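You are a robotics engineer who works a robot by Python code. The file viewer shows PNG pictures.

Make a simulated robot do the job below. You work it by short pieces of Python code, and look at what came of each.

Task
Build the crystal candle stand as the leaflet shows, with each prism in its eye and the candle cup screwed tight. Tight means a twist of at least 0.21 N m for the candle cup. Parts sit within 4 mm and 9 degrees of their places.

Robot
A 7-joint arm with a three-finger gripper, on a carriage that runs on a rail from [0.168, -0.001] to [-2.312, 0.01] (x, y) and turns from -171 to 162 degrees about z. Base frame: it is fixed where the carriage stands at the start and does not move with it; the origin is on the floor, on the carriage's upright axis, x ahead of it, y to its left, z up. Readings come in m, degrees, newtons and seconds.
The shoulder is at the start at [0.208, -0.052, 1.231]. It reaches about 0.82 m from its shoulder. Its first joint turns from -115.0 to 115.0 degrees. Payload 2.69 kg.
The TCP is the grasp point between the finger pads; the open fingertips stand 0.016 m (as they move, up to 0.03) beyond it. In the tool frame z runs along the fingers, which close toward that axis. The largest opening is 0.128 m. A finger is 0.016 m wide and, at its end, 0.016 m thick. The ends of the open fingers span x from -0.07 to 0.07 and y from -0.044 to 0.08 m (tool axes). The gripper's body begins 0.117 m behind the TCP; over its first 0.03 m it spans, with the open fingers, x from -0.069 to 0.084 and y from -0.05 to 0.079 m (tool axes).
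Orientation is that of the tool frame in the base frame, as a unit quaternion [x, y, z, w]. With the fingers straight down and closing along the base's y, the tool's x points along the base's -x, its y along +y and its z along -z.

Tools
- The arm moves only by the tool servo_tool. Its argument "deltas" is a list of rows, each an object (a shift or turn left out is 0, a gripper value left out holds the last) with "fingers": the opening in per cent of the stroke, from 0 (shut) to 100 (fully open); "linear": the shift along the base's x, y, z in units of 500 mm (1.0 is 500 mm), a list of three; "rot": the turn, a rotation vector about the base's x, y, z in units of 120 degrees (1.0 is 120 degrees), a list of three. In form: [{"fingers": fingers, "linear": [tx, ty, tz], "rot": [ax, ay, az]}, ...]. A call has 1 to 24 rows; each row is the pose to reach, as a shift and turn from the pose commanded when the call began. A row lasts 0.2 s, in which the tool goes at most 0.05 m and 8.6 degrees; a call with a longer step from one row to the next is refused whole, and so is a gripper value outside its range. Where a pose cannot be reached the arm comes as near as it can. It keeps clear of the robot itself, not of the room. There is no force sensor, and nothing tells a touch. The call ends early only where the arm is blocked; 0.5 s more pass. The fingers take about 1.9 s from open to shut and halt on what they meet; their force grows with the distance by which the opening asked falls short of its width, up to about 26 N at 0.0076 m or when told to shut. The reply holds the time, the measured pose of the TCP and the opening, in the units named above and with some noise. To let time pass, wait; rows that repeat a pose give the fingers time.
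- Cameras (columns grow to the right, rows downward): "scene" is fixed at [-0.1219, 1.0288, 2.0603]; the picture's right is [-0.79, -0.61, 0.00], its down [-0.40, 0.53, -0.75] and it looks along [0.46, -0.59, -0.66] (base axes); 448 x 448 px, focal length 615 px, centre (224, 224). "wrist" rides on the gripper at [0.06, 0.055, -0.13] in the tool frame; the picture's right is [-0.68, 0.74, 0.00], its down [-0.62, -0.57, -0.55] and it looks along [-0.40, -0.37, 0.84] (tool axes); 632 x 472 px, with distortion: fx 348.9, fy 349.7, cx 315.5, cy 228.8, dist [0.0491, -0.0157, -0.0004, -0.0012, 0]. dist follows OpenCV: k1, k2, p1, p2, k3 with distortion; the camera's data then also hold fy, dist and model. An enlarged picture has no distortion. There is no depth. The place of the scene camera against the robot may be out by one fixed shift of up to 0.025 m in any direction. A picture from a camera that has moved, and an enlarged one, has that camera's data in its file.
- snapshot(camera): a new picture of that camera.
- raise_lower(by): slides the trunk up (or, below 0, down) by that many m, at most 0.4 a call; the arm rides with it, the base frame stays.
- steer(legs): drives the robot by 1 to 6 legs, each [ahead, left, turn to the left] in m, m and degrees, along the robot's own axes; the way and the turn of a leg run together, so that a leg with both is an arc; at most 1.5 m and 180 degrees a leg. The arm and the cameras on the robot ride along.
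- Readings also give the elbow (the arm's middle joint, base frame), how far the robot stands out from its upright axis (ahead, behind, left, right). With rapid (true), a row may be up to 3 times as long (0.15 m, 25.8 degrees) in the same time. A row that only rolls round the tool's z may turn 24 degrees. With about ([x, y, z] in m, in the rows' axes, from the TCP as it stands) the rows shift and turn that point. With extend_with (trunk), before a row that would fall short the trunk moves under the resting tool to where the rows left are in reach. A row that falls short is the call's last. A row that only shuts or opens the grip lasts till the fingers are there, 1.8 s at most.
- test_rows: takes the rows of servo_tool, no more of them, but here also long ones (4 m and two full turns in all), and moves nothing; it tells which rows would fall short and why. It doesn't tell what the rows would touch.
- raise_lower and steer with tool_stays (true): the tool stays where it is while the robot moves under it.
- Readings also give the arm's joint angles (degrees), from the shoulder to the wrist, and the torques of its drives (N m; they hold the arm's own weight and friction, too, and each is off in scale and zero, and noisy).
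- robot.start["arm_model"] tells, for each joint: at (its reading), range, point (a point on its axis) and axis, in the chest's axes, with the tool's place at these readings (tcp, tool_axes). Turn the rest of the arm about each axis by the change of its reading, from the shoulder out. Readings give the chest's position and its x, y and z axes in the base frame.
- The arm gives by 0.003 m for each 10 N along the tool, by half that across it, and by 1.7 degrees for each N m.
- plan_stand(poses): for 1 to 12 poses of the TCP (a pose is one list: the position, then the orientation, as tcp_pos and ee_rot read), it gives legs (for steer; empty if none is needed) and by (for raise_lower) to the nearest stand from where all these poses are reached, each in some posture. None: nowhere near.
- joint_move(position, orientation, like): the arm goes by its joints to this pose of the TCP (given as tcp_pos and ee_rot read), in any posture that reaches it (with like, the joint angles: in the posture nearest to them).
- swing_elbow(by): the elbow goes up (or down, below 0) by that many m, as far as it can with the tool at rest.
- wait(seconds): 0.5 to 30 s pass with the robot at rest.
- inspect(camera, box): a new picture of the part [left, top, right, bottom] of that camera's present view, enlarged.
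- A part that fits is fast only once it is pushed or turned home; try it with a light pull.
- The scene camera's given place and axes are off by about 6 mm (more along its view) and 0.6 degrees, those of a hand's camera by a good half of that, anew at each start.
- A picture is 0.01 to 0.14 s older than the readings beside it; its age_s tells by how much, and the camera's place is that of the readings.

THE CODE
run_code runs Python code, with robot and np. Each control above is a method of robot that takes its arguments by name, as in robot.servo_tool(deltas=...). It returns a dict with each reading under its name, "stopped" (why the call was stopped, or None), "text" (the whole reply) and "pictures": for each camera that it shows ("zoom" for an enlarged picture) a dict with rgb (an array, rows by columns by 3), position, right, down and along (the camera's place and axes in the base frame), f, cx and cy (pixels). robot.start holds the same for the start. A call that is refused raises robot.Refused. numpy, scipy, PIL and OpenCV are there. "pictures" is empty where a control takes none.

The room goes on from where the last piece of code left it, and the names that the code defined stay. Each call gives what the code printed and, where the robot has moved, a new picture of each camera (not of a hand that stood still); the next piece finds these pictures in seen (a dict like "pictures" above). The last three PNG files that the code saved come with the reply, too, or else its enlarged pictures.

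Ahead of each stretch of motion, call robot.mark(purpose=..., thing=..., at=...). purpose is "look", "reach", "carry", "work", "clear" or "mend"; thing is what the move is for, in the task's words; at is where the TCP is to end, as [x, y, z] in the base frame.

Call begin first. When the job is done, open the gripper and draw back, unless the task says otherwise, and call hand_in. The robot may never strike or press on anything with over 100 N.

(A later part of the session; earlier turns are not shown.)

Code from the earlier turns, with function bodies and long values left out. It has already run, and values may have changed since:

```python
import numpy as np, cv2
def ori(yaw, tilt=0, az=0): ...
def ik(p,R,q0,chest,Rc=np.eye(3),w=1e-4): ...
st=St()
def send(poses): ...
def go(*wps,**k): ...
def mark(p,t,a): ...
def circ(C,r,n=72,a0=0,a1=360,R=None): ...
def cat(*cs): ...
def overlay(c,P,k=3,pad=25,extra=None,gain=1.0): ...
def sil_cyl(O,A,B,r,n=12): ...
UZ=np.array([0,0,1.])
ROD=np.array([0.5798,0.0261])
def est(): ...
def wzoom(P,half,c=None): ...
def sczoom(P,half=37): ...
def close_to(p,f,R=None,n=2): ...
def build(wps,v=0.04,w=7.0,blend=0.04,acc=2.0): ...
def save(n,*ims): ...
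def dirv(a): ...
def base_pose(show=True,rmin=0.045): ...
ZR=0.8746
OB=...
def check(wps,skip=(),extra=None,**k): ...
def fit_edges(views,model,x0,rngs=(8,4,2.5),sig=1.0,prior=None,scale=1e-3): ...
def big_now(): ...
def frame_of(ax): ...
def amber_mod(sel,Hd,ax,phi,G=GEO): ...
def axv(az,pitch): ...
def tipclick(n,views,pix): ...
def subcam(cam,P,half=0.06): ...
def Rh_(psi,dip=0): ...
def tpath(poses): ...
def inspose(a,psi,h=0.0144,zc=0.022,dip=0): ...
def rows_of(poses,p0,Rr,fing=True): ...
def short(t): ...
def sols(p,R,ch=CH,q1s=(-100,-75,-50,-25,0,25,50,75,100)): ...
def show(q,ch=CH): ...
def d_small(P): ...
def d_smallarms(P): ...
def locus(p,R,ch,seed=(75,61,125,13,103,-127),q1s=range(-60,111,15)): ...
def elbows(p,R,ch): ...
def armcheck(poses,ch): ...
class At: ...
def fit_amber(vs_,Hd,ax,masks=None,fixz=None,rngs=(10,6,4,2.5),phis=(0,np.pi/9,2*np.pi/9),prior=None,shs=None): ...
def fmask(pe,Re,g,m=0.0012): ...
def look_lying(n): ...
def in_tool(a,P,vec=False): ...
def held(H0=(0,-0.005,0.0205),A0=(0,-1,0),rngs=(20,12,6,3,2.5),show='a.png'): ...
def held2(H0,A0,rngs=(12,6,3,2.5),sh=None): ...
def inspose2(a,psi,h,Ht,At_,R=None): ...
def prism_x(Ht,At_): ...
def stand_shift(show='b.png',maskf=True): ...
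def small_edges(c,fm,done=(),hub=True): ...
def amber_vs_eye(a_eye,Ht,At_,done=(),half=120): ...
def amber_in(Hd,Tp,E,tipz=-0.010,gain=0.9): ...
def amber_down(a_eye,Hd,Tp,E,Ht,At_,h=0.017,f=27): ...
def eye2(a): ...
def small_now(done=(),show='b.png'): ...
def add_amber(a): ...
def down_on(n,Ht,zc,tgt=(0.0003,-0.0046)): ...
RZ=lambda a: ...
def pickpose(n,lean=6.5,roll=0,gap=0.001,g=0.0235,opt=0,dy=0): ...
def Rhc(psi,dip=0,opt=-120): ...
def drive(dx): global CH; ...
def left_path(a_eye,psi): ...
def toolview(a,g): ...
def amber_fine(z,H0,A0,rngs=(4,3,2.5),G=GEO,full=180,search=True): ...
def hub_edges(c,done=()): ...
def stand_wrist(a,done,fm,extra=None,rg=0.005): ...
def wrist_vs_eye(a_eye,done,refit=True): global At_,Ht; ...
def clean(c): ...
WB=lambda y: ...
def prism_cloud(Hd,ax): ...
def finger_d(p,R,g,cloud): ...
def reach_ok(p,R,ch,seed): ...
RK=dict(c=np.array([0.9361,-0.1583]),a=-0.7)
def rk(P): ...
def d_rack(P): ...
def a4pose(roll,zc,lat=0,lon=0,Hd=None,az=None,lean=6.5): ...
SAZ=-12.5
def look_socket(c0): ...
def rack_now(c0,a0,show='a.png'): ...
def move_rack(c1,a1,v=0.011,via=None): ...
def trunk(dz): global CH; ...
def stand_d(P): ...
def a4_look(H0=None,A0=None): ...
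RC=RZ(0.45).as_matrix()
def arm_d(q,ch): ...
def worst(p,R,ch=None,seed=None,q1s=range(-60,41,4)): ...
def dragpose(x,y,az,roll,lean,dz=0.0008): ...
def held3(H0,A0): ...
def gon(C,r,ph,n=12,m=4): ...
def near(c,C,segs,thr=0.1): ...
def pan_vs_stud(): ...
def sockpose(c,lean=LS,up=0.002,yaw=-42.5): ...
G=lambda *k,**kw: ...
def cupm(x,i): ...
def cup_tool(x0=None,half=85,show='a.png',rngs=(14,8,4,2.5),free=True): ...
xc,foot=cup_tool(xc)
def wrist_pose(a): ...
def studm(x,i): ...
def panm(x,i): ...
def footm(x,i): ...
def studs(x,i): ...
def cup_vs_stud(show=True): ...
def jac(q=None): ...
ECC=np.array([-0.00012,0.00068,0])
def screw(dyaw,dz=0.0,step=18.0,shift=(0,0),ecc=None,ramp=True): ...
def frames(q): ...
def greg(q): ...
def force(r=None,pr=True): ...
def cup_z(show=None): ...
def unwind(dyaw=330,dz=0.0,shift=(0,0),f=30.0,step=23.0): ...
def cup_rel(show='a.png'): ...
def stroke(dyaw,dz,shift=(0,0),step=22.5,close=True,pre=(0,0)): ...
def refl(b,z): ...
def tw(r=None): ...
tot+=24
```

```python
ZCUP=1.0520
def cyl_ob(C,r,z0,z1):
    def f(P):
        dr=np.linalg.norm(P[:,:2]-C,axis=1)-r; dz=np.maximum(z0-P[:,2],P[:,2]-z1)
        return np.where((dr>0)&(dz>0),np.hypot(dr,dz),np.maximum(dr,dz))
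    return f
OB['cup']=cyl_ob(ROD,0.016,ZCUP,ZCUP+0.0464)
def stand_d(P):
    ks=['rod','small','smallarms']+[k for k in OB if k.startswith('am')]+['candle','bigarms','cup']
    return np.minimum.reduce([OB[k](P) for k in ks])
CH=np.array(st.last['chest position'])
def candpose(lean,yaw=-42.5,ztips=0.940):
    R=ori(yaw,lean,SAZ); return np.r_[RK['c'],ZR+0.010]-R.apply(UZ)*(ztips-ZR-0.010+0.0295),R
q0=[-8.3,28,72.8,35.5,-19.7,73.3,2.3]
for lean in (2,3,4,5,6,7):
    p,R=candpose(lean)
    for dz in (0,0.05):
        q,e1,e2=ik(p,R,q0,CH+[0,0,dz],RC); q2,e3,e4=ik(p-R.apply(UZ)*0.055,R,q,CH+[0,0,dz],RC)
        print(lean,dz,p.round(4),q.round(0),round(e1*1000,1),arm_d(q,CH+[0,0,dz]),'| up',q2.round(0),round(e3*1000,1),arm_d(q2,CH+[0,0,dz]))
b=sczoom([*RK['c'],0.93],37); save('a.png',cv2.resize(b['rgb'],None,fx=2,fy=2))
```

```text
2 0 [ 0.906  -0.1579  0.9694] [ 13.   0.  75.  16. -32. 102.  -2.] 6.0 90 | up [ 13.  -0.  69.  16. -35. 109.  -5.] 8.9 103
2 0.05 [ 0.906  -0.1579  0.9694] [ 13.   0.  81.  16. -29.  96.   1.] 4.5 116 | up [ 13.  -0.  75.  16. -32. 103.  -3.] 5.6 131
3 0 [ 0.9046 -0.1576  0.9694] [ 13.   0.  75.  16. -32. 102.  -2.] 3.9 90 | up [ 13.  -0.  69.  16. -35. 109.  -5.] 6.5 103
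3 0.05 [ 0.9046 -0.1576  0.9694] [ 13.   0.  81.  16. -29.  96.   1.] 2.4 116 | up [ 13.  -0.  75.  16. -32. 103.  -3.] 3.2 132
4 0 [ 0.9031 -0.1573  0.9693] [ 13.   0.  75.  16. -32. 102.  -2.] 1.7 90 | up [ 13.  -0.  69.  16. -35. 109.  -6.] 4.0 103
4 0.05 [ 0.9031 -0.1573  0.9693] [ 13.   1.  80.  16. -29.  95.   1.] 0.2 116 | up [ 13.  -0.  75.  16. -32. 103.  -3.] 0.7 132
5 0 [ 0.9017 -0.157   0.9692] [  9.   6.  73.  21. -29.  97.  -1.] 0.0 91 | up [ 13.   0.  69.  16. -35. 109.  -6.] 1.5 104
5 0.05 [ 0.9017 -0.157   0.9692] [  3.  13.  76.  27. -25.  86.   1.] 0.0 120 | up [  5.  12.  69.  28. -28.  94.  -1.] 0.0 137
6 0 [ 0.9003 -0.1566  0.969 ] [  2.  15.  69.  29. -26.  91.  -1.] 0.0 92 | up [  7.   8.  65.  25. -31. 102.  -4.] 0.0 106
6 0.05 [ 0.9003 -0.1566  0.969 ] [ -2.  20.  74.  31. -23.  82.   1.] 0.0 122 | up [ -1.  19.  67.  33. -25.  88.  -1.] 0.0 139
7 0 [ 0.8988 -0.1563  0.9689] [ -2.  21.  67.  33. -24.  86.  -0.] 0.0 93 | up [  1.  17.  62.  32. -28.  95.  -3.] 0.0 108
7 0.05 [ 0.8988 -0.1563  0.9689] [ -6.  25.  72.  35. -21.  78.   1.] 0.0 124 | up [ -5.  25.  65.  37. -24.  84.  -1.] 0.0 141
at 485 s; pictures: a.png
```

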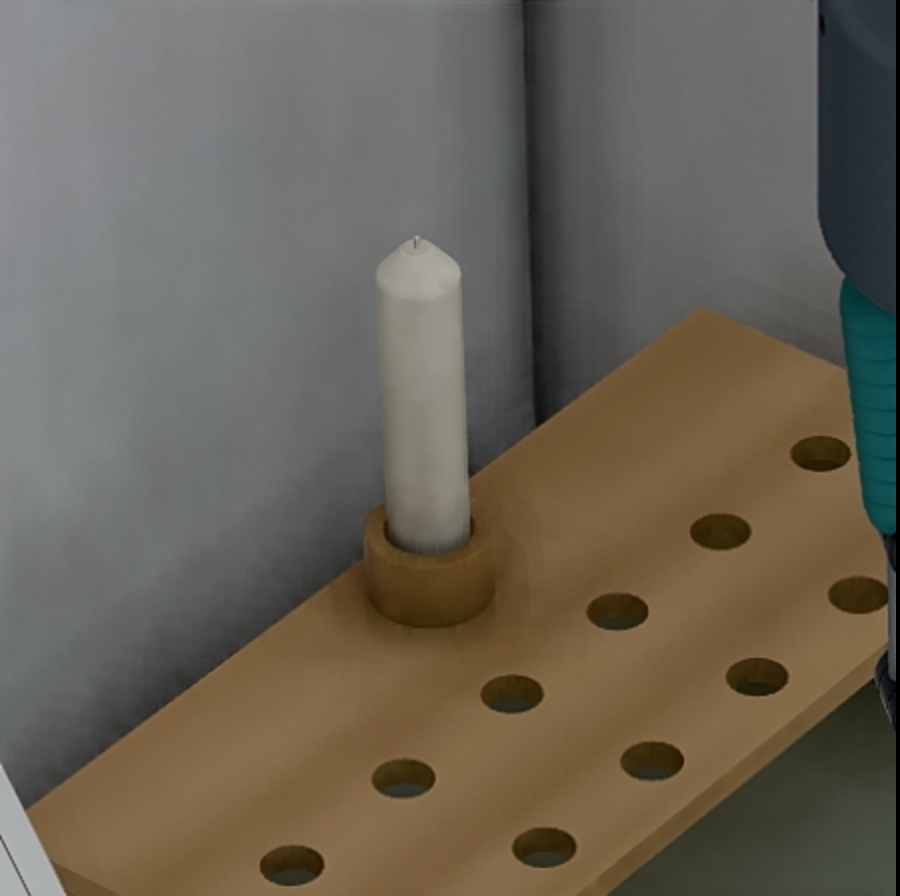

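```python
for dz in (0.06,0.08,0.10):
    for lean in (4.5,5,5.5):
        p,R=candpose(lean); q,e1,e2=ik(p,R,q0,CH+[0,0,dz],RC); q2,e3,e4=ik(p-R.apply(UZ)*0.035,R,q,CH+[0,0,dz],RC)
        print(lean,dz,q.round(0),round(e1*1000,1),'| up',q2.round(0),round(e3*1000,1))
pC,RCD=candpose(5.0)
p0=st.p+[0,0,0.08]
pApp=pC+dirv(167.5)*0.030+UZ*0.020
W=[(np.array([0.68,-0.04,1.16]),ori(-120),None,0.04,0.05),(np.array([0.81,-0.125,1.04]),ori(-60,4,SAZ),None,0.04,0.05),(pApp,RCD,None,0.025)]
with At(p0,st.R,34):
    check(W,w=8); poses=build(W,w=8); print(len(poses))
with At(pApp,RCD,34): check([(pC,RCD,32,0.012)])
q=np.array(st.last['joint angles']); C2=CH+[0,0,0.08]
for p,R,f in poses[::2]+[poses[-1],(pC,RCD,0)]:
    q,e1,e2=ik(p,R,q,C2,RC); print(p.round(3),q.round(0),round(e1*1000,1),arm_d(q,C2))
armcheck([(p,R) for p,R,f in poses[::3]+[poses[-1]]],C2); print(worst(pApp,RCD,C2,q))
```

```text
4.5 0.06 [  6.   9.  78.  23. -26.  88.   2.] 0.0 | up [  6.  10.  73.  25. -27.  91.   0.] 0.0
5 0.06 [  3.  14.  77.  27. -24.  85.   2.] 0.0 | up [  3.  14.  72.  29. -26.  88.   0.] 0.0
5.5 0.06 [  0.  17.  76.  29. -23.  82.   2.] 0.0 | up [ -0.  18.  71.  31. -25.  86.   0.] 0.0
4.5 0.08 [  6.  10.  80.  23. -24.  85.   3.] 0.0 | up [  4.  12.  75.  27. -25.  88.   1.] 0.0
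5 0.08 [  2.  14.  79.  27. -23.  82.   3.] 0.0 | up [  1.  16.  74.  30. -24.  85.   1.] 0.0
5.5 0.08 [ -0.  18.  78.  29. -22.  80.   3.] 0.0 | up [ -1.  19.  73.  32. -23.  83.   1.] 0.0
4.5 0.1 [  7.   9.  83.  22. -24.  83.   4.] 0.0 | up [  4.  13.  77.  27. -24.  84.   2.] 0.0
5 0.1 [  3.  14.  82.  26. -22.  80.   3.] 0.0 | up [  1.  17.  76.  30. -23.  82.   2.] 0.0
5.5 0.1 [  0.  17.  81.  28. -22.  78.   3.] 0.0 | up [ -2.  20.  75.  32. -22.  80.   2.] 0.0
clearance [(13.8, 'candle', 0, [0.872, -0.15, 0.989]), (47.3, 'cup', 0, [0.616, 0.002, 1.175]), (66.8, 'socket', 0, [0.872, -0.15, 0.989]), (77.5, 'rod', 0, [0.616, 0.002, 1.175])]
19
clearance [(6.3, 'candle', 0, [0.894, -0.155, 0.974]), (44.0, 'socket', 0, [0.902, -0.157, 0.969])]
[0.584 0.023 1.183] [-56.  78.   8. 109. -21.  75. 118.] 0.0 235
[0.616 0.002 1.175] [-51.  74.  13. 104. -21.  75. 104.] 0.0 224
[ 0.653 -0.022  1.166] [-45.  68.  19.  97. -21.  75.  88.] 0.0 211
[ 0.688 -0.045  1.149] [-40.  63.  25.  92. -21.  74.  73.] 0.0 199
[ 0.721 -0.067  1.123] [-36.  59.  31.  87. -20.  71.  59.] 0.0 191
[ 0.753 -0.088  1.092] [-31.  54.  38.  83. -18.  67.  45.] 0.0 184
[ 0.787 -0.11   1.061] [-25.  48.  45.  76. -17.  64.  31.] 0.0 175
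[ 0.821 -0.129  1.031] [-19.  41.  53.  68. -17.  64.  17.] 0.0 168
[ 0.855 -0.143  1.003] [-11.  32.  61.  58. -17.  66.   9.] 0.0 163
[ 0.872 -0.15   0.989] [ -7.  26.  66.  50. -18.  69.   4.] 0.0 161
[ 0.872 -0.15   0.989] [ -7.  26.  66.  50. -18.  69.   4.] 0.0 161
[ 0.902 -0.157  0.969] [  5.  11.  78.  30. -23.  80.   4.] 0.0 144
worst elbow-wall mm [280, 263, 243, 227, 214, 206, 214, 214]
[(-20, 27, 138), (-16, 37, 152), (-12, 44, 159), (-8, 48, 162), (-4, 52, 161), (0, 54, 162), (4, 56, 163), (8, 57, 165), (12, 58, 169), (16, 58, 173), (20, 57, 178), (24, 56, 184), (28, 54, 191), (32, 51, 197), (36, 47, 198), (40, 42, 197)]
at 485 s; pictures: none, as the robot has not moved
```

```python
mark('clear','candle cup',st.p+[0,0,0.08])
r=send([(st.p.copy(),st.R,34.0)]); force()
r=trunk(0.08); print(r['joint torques'])
mark('reach','candle',pC)
check(W,w=8)
poses=build(W,w=8); print(short(tpath([(p,R) for p,R,f in poses]+[(pC,RCD)])))
r=send(poses)
a=wzoom(np.r_[RK['c'],0.93],130); b=sczoom([*RK['c'],0.94],37); save('a.png',a['rgb'],b['rgb'])
b2=sczoom([*ROD,1.06],30); save('b.png',cv2.resize(b2['rgb'],None,fx=2,fy=2))
```

```text
t 486.1 tcp [0.5799 0.0255 1.1037] err mm [ 0.3 -0.9 -0.3] rot err [0.11 0.02 0.19] grip 0.0436 stopped None
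   q [-56.7, 78.4, 7.2, 109.3, -20.9, 74.8, 119.6] tau [0.22, 0.29, -8.29, -5.66, -0.03, -0.02, -0.06] chest [0.1595, -0.0002, 1.1753]
hand pushes N [-0.2 -0.  -0.1] twist cw -0.028 dtau [ 0.4  -0.14  0.22  0.02 -0.04  0.05 -0.03]
moved [0.0016 0.0002 0.0779] [ 0.0011 -0.0003  0.0799] None elbow [0.3703, 0.1093, 1.5331]
[0.33, -0.17, -8.77, -5.87, -0.1, 0.08, -0.08]
clearance [(13.8, 'candle', 0, [0.872, -0.15, 0.989]), (46.6, 'cup', 0, [0.616, 0.002, 1.175]), (66.8, 'socket', 0, [0.872, -0.15, 0.989]), (76.8, 'rod', 0, [0.616, 0.002, 1.175])]
every row is in reach
t 491.8 tcp [ 0.8748 -0.1514  0.9909] err mm [ 2.4 -0.9  1.7] rot err [-0.15  0.81  0.25] grip 0.0436 stopped None
   q [-6.8, 26.4, 67.5, 46.9, -19.8, 72.0, 3.1] tau [-0.14, 0.8, -17.76, -5.44, 0.09, -0.17, 0.03] chest [0.1606, 0.0004, 1.2559]
at 492 s; pictures: scene, wrist, a.png, b.png
```

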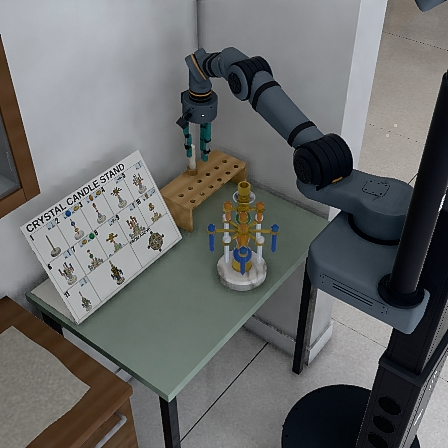

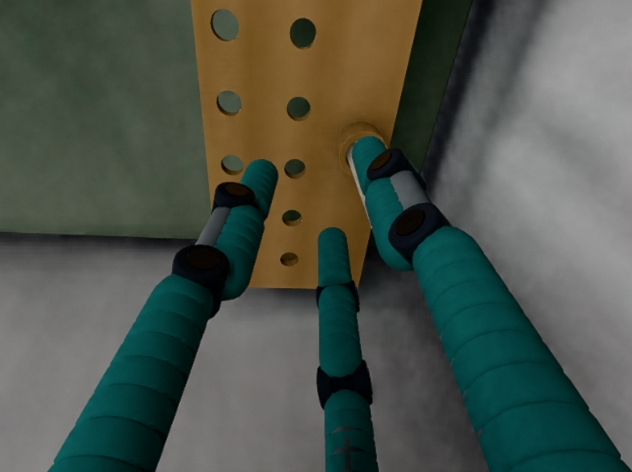

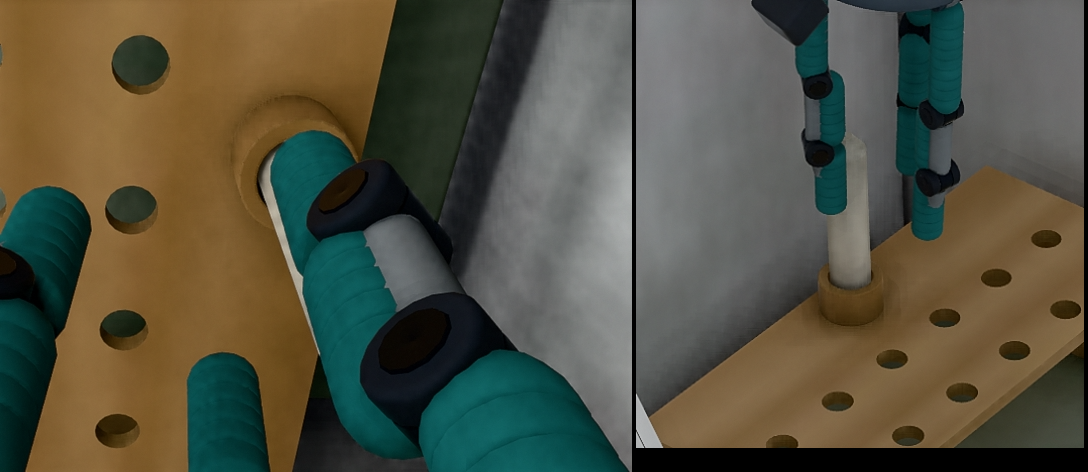

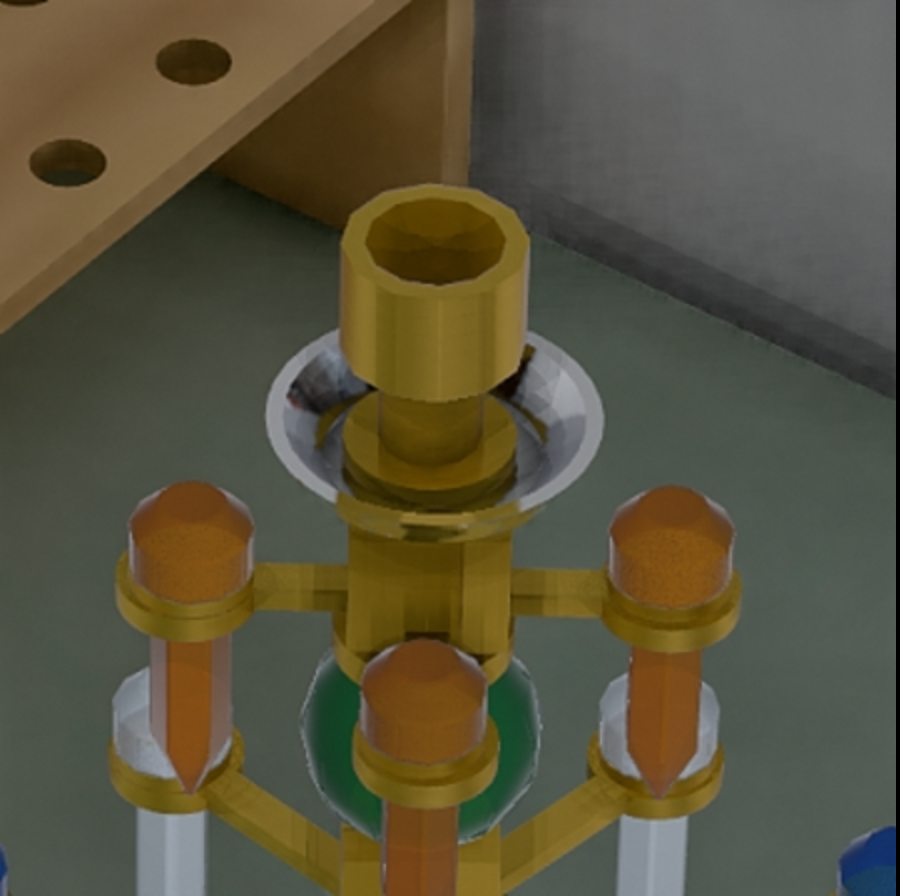

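```python
print(look_socket(RK['c']), 'wanted',RK['c']-pApp[:2])
r=go((pC,RCD,32,0.014),acc=1.5)
def axis_vs_socket():
    rel=look_socket(RK['c']); a=wzoom(np.r_[RK['c'],ZR+0.02],105); pw,Rw=wrist_pose(a); ax=Rw.apply(UZ); gc=Rw.apply(ECC)
    hit=gc+ax*((ZR+0.010-pw[2])/ax[2]); print('lean',np.degrees(np.arccos(-ax[2])).round(2),'az',np.degrees(np.arctan2(ax[1],ax[0])).round(1),'socket - axis mm',((rel-hit[:2])*1000).round(2)); return rel-hit[:2]
d=axis_vs_socket()
```

```text
socket [ 0.9108 -0.1592  0.017 ] 0.5172008907477151 cam tcp [ 0.8731 -0.1508  0.9895] est [ 0.874  -0.1511  0.9902] cmd [ 0.8724 -0.1505  0.9892]
[ 0.0377 -0.0084] wanted [ 0.0365 -0.0081]
t 493.5 tcp [ 0.9024 -0.1569  0.9701] err mm [0.7 0.1 0.9] rot err [-0.09  0.3   0.15] grip 0.0414 stopped None
   q [6.1, 9.7, 78.8, 26.9, -23.5, 82.5, 3.4] tau [-0.53, 0.54, -18.25, -5.51, 0.1, -0.19, -0.05] chest [0.1606, 0.0, 1.2559]
socket [ 0.9114 -0.1594  0.0166] 0.2611774509711121 cam tcp [ 0.9031 -0.1583  0.9685] est [ 0.9027 -0.1576  0.9693] cmd [ 0.9017 -0.157   0.9692]
lean 4.84 az -13.7 socket - axis mm [0.86 0.16]
at 494 s; pictures: scene, wrist, a.png
```

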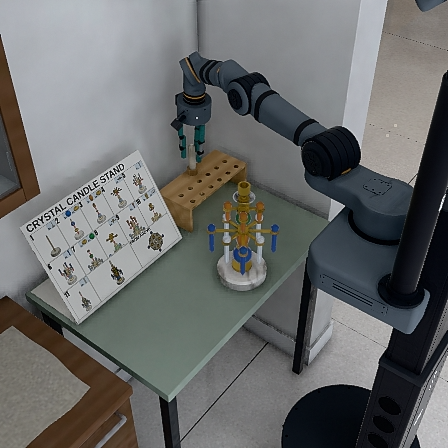

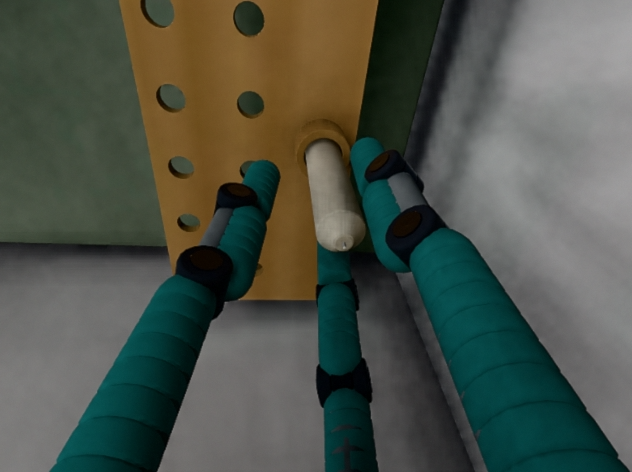

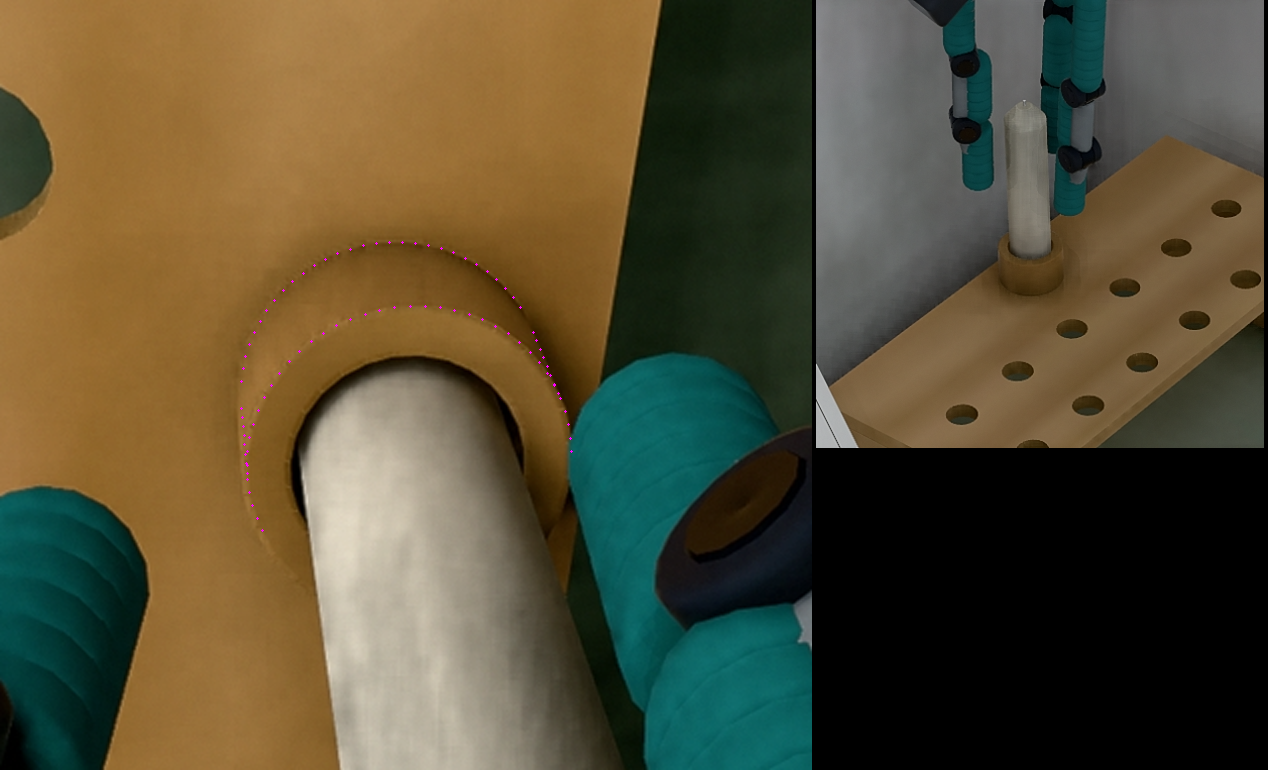

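```python
RC2=ori(-102.5,5.0,SAZ); gc=st.p+st.R.apply(ECC)+[0.0006,0.0001,0]; pC2=gc-RC2.apply(ECC)
with At(st.p,st.R,36): check([(pC2,RC2,36)],w=8)
print(short(tpath([(pC2,RC2)])))
ax=st.R.apply(UZ); poses=[]
for u_ in (0.15,0.45,0.8,1.0):
    R=ori(-42.5-60*u_,5.0,SAZ); poses.append((st.p+(pC2-st.p)*u_,R,36.0 if u_<0.9 else 33.0))
r=send(poses)
d=axis_vs_socket()
```

```text
clearance [(3.8, 'candle', 0, [0.902, -0.156, 0.969]), (43.5, 'wallB', 4, [0.902, -0.156, 0.969]), (44.5, 'socket', 0, [0.902, -0.157, 0.969])]
every row is in reach
t 494.9 tcp [ 0.9037 -0.1571  0.9697] err mm [ 1.5 -0.9  0.5] rot err [ 0.16  0.17 -0.01] grip 0.0426 stopped None
   q [3.1, 13.5, 83.4, 16.4, -26.2, 90.0, 59.8] tau [-0.53, 0.35, -18.17, -5.64, 0.01, -0.22, -0.08] chest [0.1606, 0.0003, 1.2563]
socket [ 0.9106 -0.1593  0.0171] 0.19961337794304645 cam tcp [ 0.9025 -0.1568  0.9705] est [ 0.9031 -0.157   0.9701] cmd [ 0.9022 -0.1562  0.9692]
lean 4.64 az -12.6 socket - axis mm [ 0.62 -0.7 ]
at 495 s; pictures: scene, wrist, a.png
```

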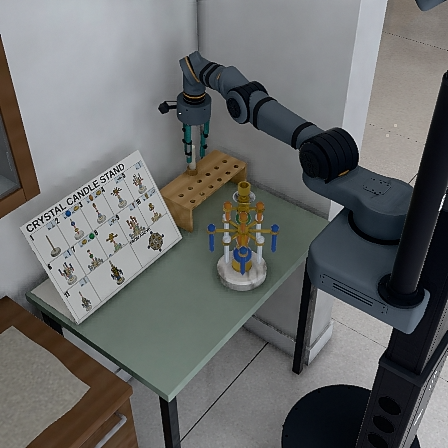

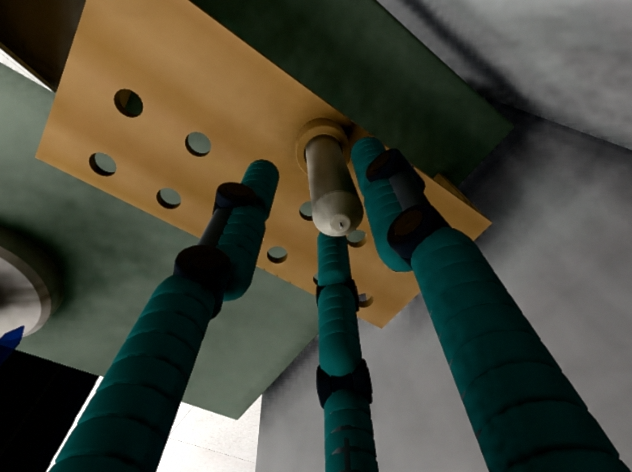

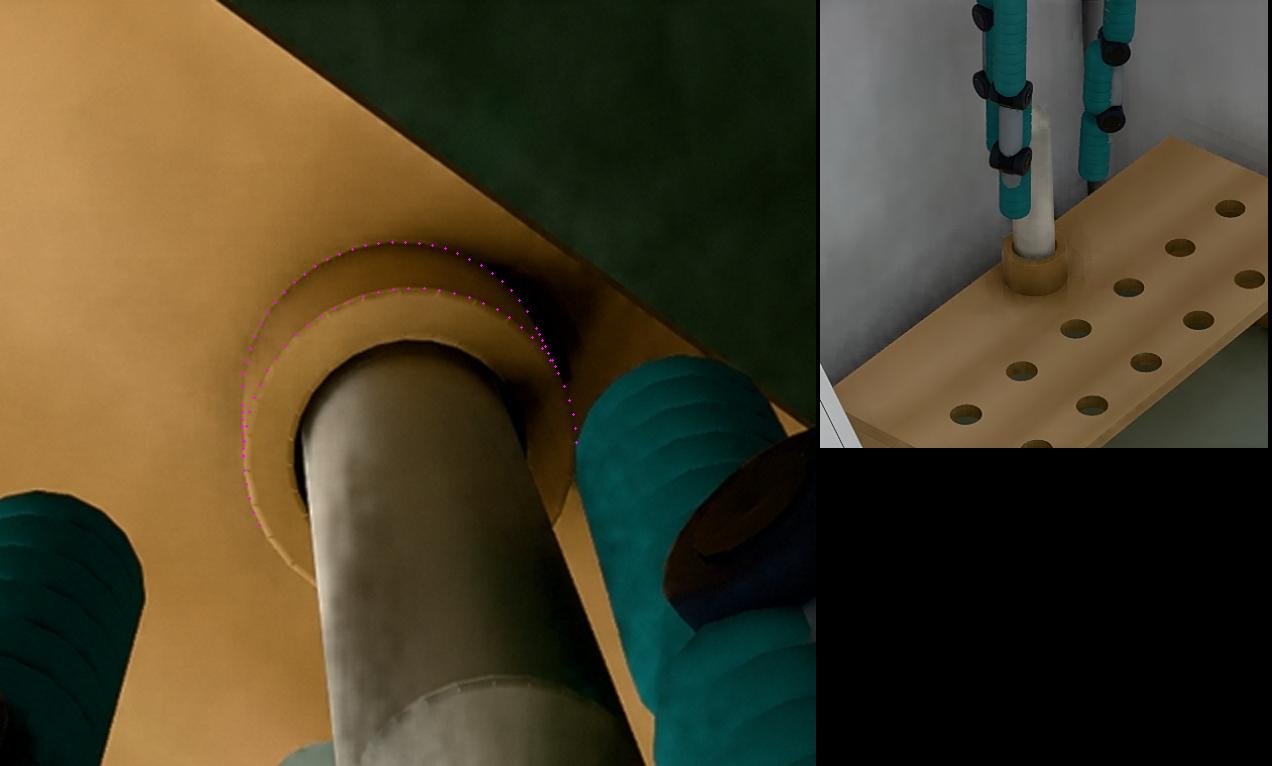

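```python
r=close_to(st.p+[0,-0.0005,0],13.0)
force()
a=wzoom(np.r_[RK['c'],0.94],140); b=sczoom([*RK['c'],0.94],30); save('a.png',np.clip(a['rgb']*1.5,0,255).astype(np.uint8),b['rgb'])
x=rack_now(RK['c'].copy(),RK['a'],show='b.png')
```

```text
t 496.6 tcp [ 0.9037 -0.1571  0.9698] err mm [ 1.5 -0.4  0.6] rot err [-0.    0.19 -0.02] grip 0.0215 stopped None
   q [1.8, 15.1, 83.4, 16.5, -26.2, 89.7, 59.5] tau [-0.64, -0.07, -17.8, -5.6, 0.17, 0.2, -0.01] chest [0.1606, 0.0001, 1.2563]
hand pushes N [-1.   0.9 -0.1] twist cw 0.01 dtau [-0.46 -0.5   0.46  0.4   0.14  0.38  0.02]
socket [ 0.909  -0.1587] turn 0.04 from the start mm [-29.3  -0.9] 0.07
at 497 s; pictures: scene, wrist, a.png, b.png
```

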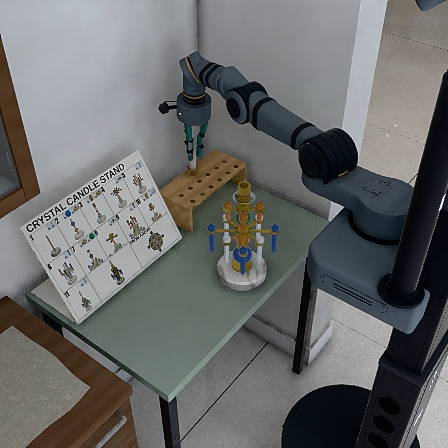

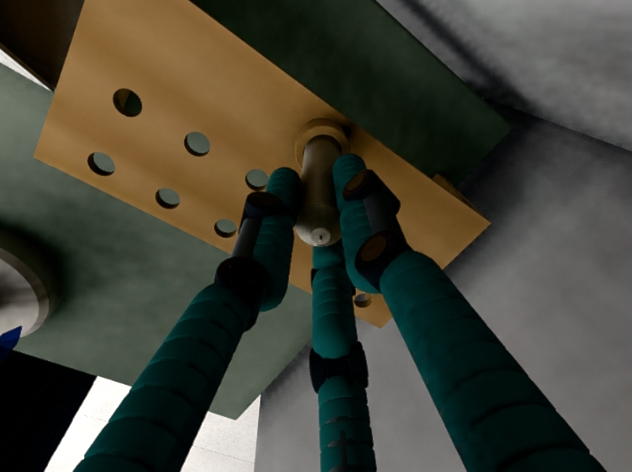

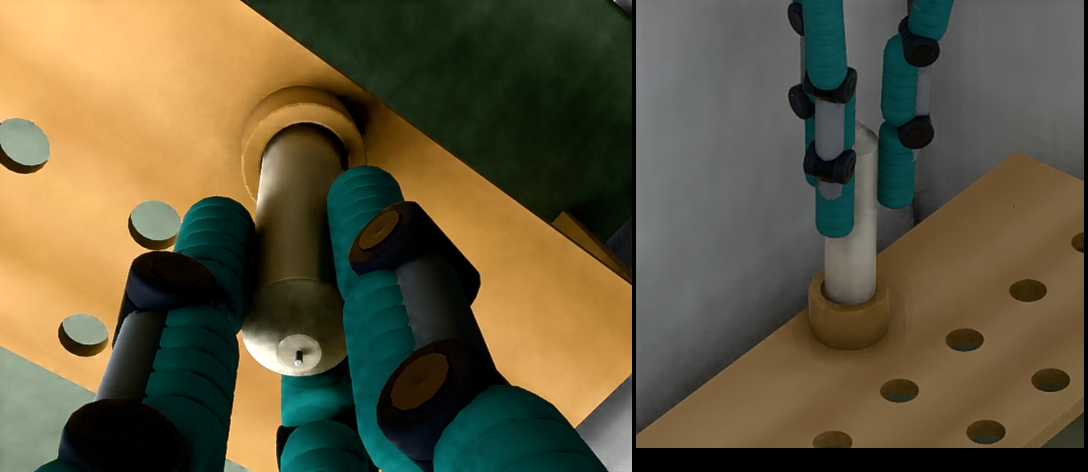

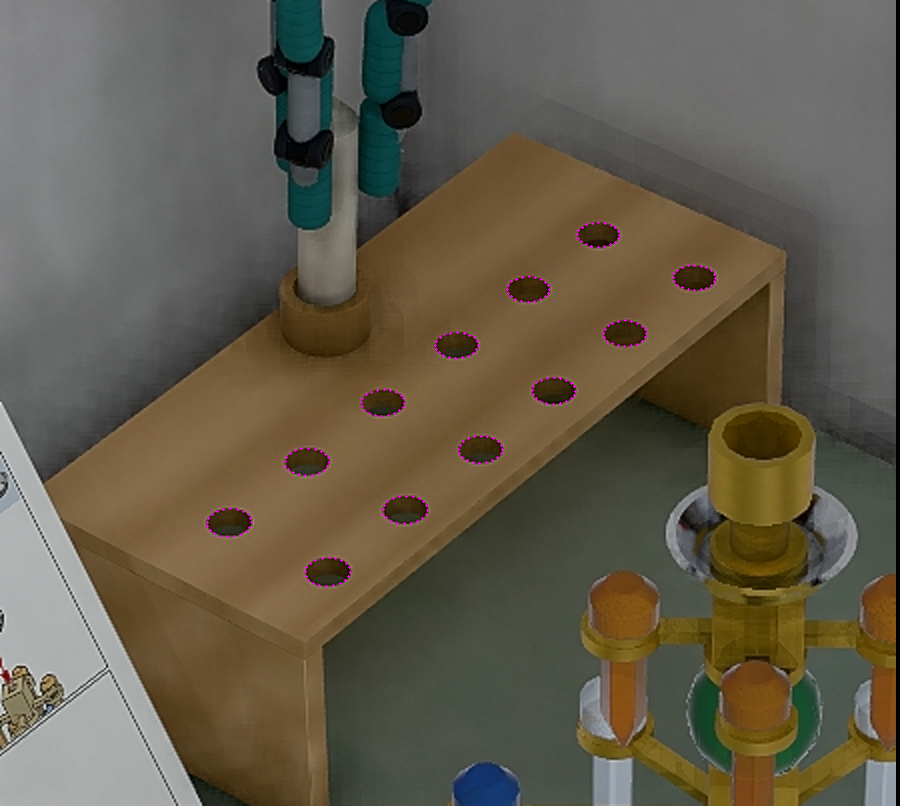

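```python
RCAN=0.0105
def candle_tool(x0=(0,0.0007,0,0,-0.0035),zb=0.072,show='a.png',bottom=None):
    """x: axis at tool z=0.015 (x,y), slopes/30, z of the shoulder"""
    pe,Re=est(); g=st.last['grip_width']; a=wzoom(pe+Re.apply([0,0,0.018]),90); t=toolview(a,g); o=t['position']
    def axp(x,z): return np.array([x[0]+x[2]*30*(z-0.015),x[1]+x[3]*30*(z-0.015),z])
    an=np.degrees(np.arctan2(o[1],o[0]))
    def m0(x):
        L=[sil_cyl(o,axp(x,0.0),axp(x,zb),RCAN,40),circ(axp(x,x[4]),RCAN,60)]
        if bottom is not None: L.append(circ(axp(x,x[5]),RCAN,30,an-75,an+75))
        return cat(*L)
    x0=np.r_[x0] if bottom is None else np.r_[x0[:5],bottom]
    ok=np.array([t['fm'](t,p,None) for p in m0(x0)[0]]); m=lambda x,i: tuple(q[ok] for q in m0(x))
    x,e=fit_edges([t],m,x0,rngs=(12,8,4,2.5),prior=lambda x:np.r_[(x[4]-x0[4])/0.001,x[2:4]/0.001])
    print('candle axis at pads',(x[:2]*1000).round(2),'tilt',np.degrees(x[2:4]*30).round(2),'shoulder z',(x[4]*1000).round(2),x[5:]*1000,round(e,2),ok.sum())
    if show: save(show,overlay(t,m(x,0)[0],2,pad=60,gain=1.8),cv2.resize(sczoom(pe+Re.apply([0,0,0.03]),20)['rgb'],None,fx=2,fy=2))
    return x
xk=candle_tool()
```

```text
candle axis at pads [ 0.6  -0.25] tilt [-0.89  0.72] shoulder z -4.24 [] 0.35 72
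at 497 s; pictures: a.png
```

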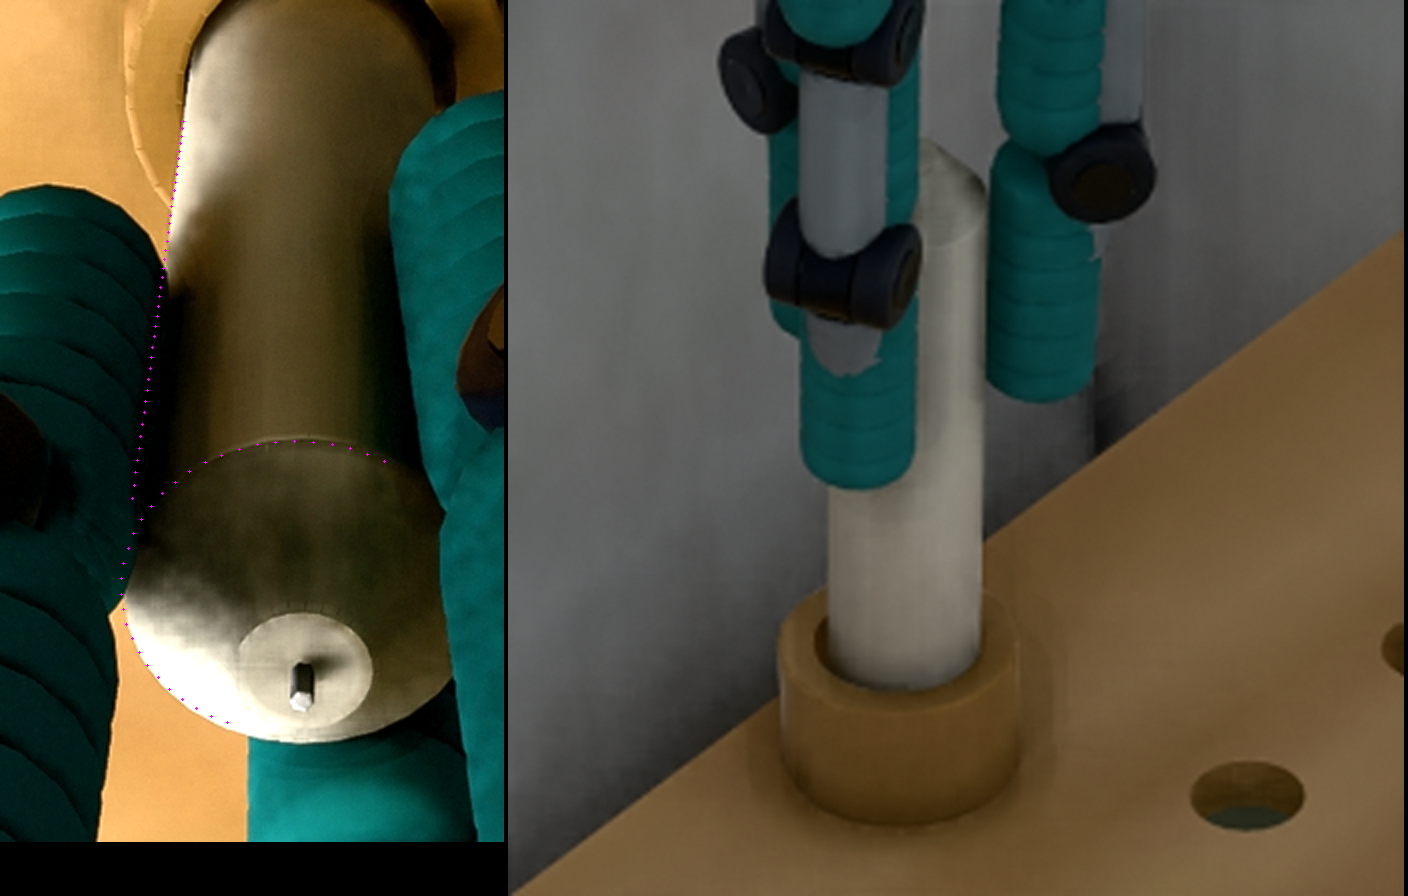

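```python
mark('carry','candle',np.r_[ROD,1.175])
ax=st.R.apply(UZ); p1=st.p-ax*0.030
print(short(tpath([(p1,st.R)])))
r=go((p1,None,None,0.008),acc=1.5); force()
x=rack_now(RK['c'].copy(),RK['a'],show='b.png')
xk=candle_tool(xk,zb=0.09,bottom=0.0955)
```

```text
every row is in reach
t 499.0 tcp [ 0.9011 -0.1555  0.9995] err mm [1.4 0.6 0.5] rot err [ 0.09  0.26 -0.09] grip 0.0215 stopped None
   q [-0.6, 18.3, 79.3, 18.6, -27.2, 92.5, 57.7] tau [-0.7, 0.53, -17.95, -5.93, 0.1, -0.18, -0.09] chest [0.1607, 0.0001, 1.2563]
hand pushes N [ 0.1  0.2 -0.5] twist cw -0.065 dtau [-0.52  0.1   0.25  0.08  0.07 -0.01 -0.06]
socket [ 0.9084 -0.1583] turn 0.16 from the start mm [-29.9  -0.5] 0.08
candle axis at pads [1.27 0.71] tilt [-0.02  1.45] shoulder z -5.76 [85.9903] 0.12 87
at 499 s; pictures: scene, wrist, b.png, a.png
```

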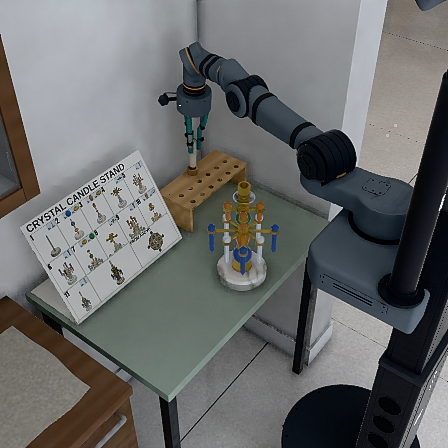

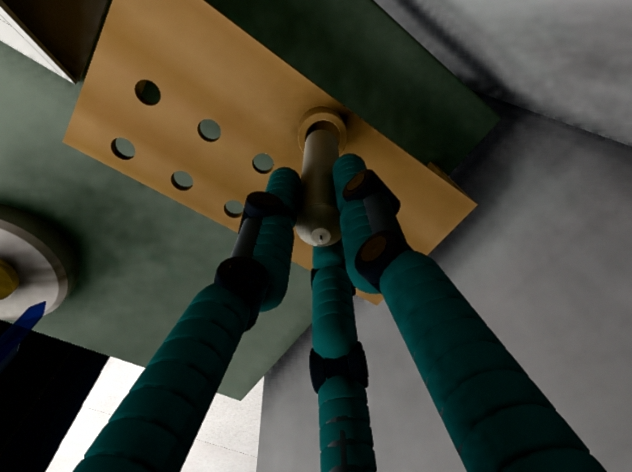

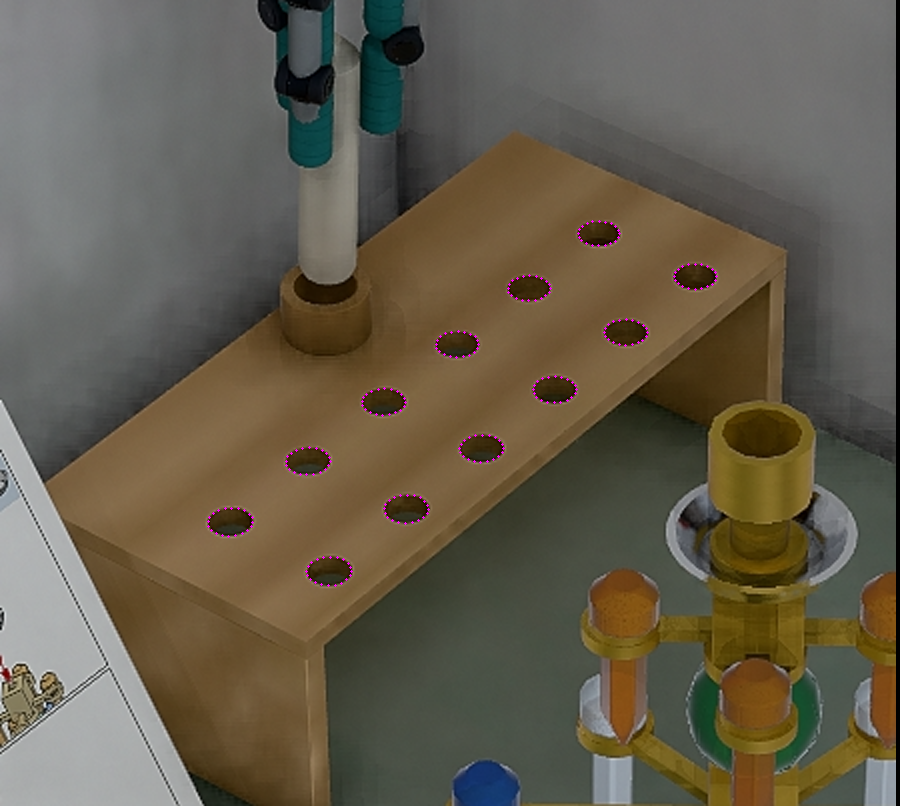

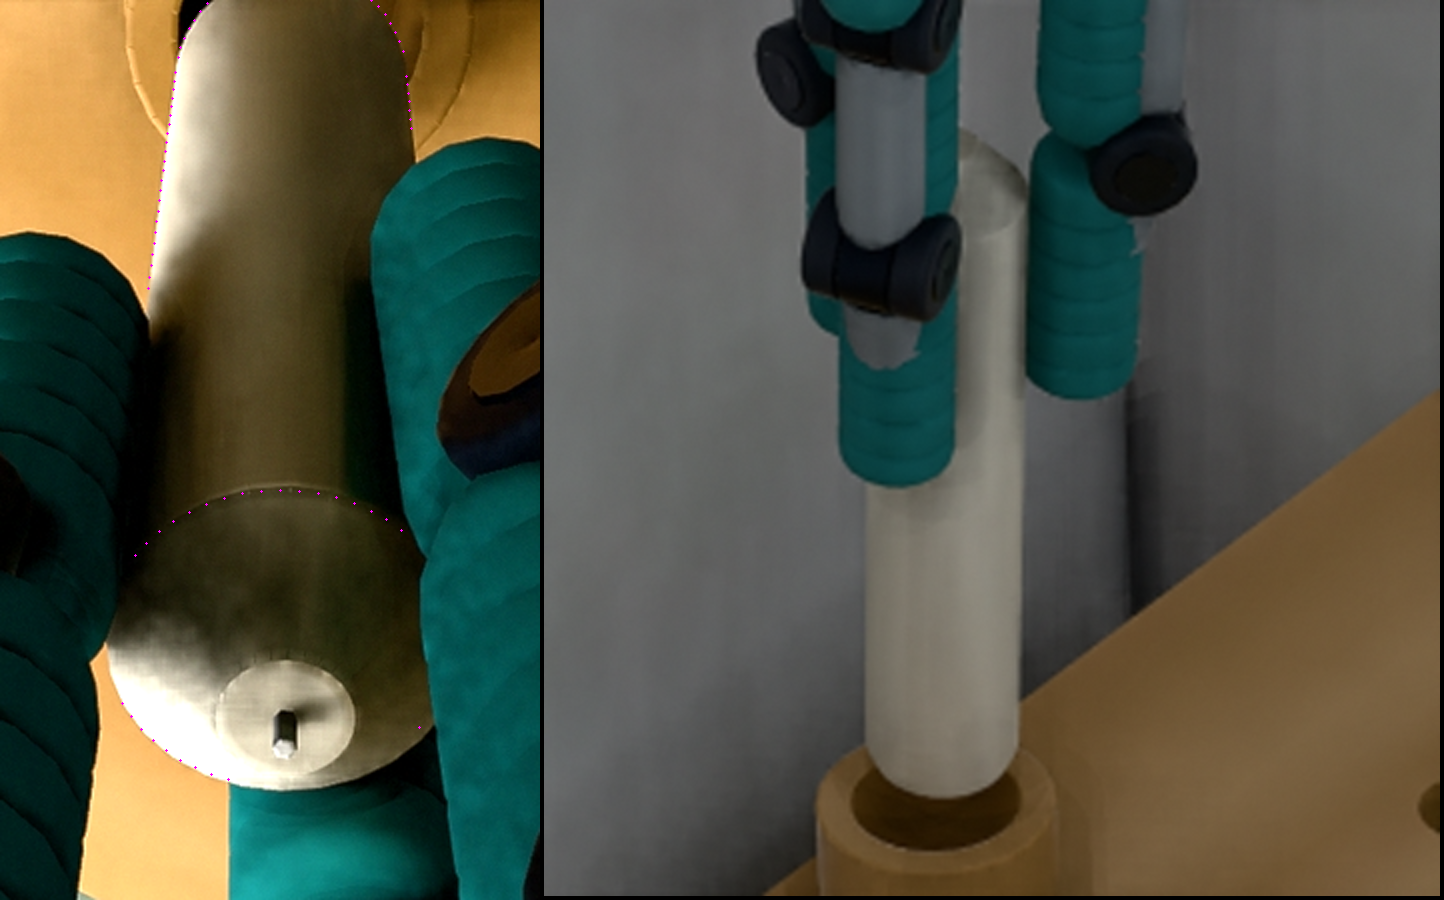

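```python
CANX=np.array([[0,0,z,0.0115,9] for z in np.arange(-0.01,0.0861,0.008)])
RP=ori(-101); pP=np.r_[ROD-RP.apply(ECC)[:2],1.205]
W=[(st.p+[-0.012,0.003,0.03],st.R,None,0.025,0.02),(np.array([0.70,-0.04,1.225]),RP,None,0.04,0.07),(np.r_[pP[:2]+[0.012,-0.006],1.222],RP,None,0.035,0.012),(pP,RP,None,0.015)]
check(W,skip=('candle',),extra=CANX)
poses=build(W); print(len(poses),short(tpath([(p,R) for p,R,f in poses])))
q=np.array(st.last['joint angles'])
for p,R,f in poses[::3]+[poses[-1]]:
    q,e1,e2=ik(p,R,q,CH,RC); print(p.round(3),q.round(0),round(e1*1000,1),arm_d(q,CH))
armcheck([(p,R) for p,R,f in poses[::3]+[poses[-1]]],CH)
```

```text
clearance [(9.1, 'cup', 9, [0.579, 0.026, 1.205]), (12.5, 'socket', 9, [0.897, -0.156, 1.005]), (32.9, 'rack', 9, [0.897, -0.156, 1.005]), (37.5, 'rod', 9, [0.579, 0.026, 1.205])]
16 every row is in reach
[ 0.897 -0.156  1.005] [ -6.  25.  78.  20. -27.  92.  56.] 0.0 134
[ 0.846 -0.128  1.072] [-27.  51.  63.  35. -27.  93.  51.] 0.0 172
[ 0.771 -0.083  1.15 ] [-43.  67.  46.  51. -29.  97.  48.] 0.0 203
[ 0.694 -0.037  1.215] [-53.  77.  31.  64. -32. 102.  46.] 0.0 225
[0.607 0.012 1.222] [-69.  92.  18.  84. -28.  93.  51.] 0.0 262
[0.579 0.026 1.205] [-75.  97.  15.  92. -25.  86.  54.] 0.0 277
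[0.579 0.026 1.205] [-75.  97.  15.  92. -25.  86.  54.] 0.0 277
worst elbow-wall mm [222, 217, 227, 246, 274, 281, 281]
at 499 s; pictures: scene, wrist
```

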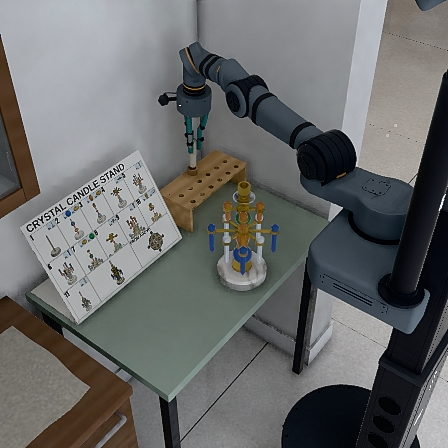

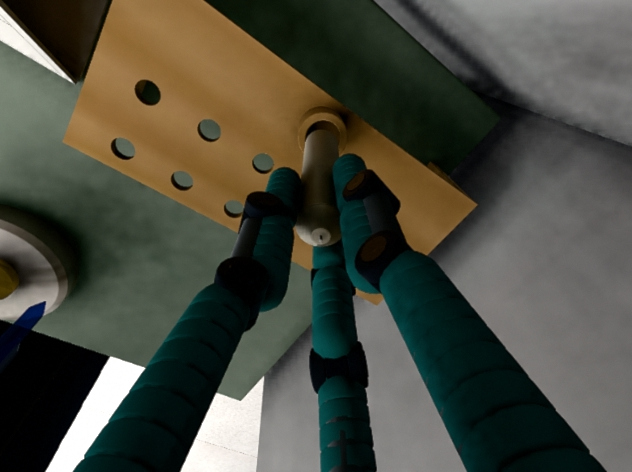

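```python
r=send(poses); force()
ZCT=ZCUP+0.0464
a=wzoom(np.r_[ROD,1.125],66); b=sczoom([*ROD,1.13],28)
save('a.png',np.clip(a['rgb']*1.5,0,255).astype(np.uint8),b['rgb'])
```

```text
t 502.6 tcp [0.5777 0.0246 1.2063] err mm [-1.5 -1.7  1.3] rot err [ 0.19  0.31 -0.03] grip 0.0215 stopped None
   q [-83.8, 105.4, 20.6, 83.8, -26.7, 90.5, 53.1] tau [-0.3, 0.27, -11.2, -5.42, 0.02, -0.09, 0.0] chest [0.1598, -0.001, 1.2542]
hand pushes N [ 0.1 -0.  -0.9] twist cw 0.019 dtau [-0.12 -0.16 -0.    0.37 -0.   -0.05  0.03]
at 503 s; pictures: scene, wrist, a.png
```

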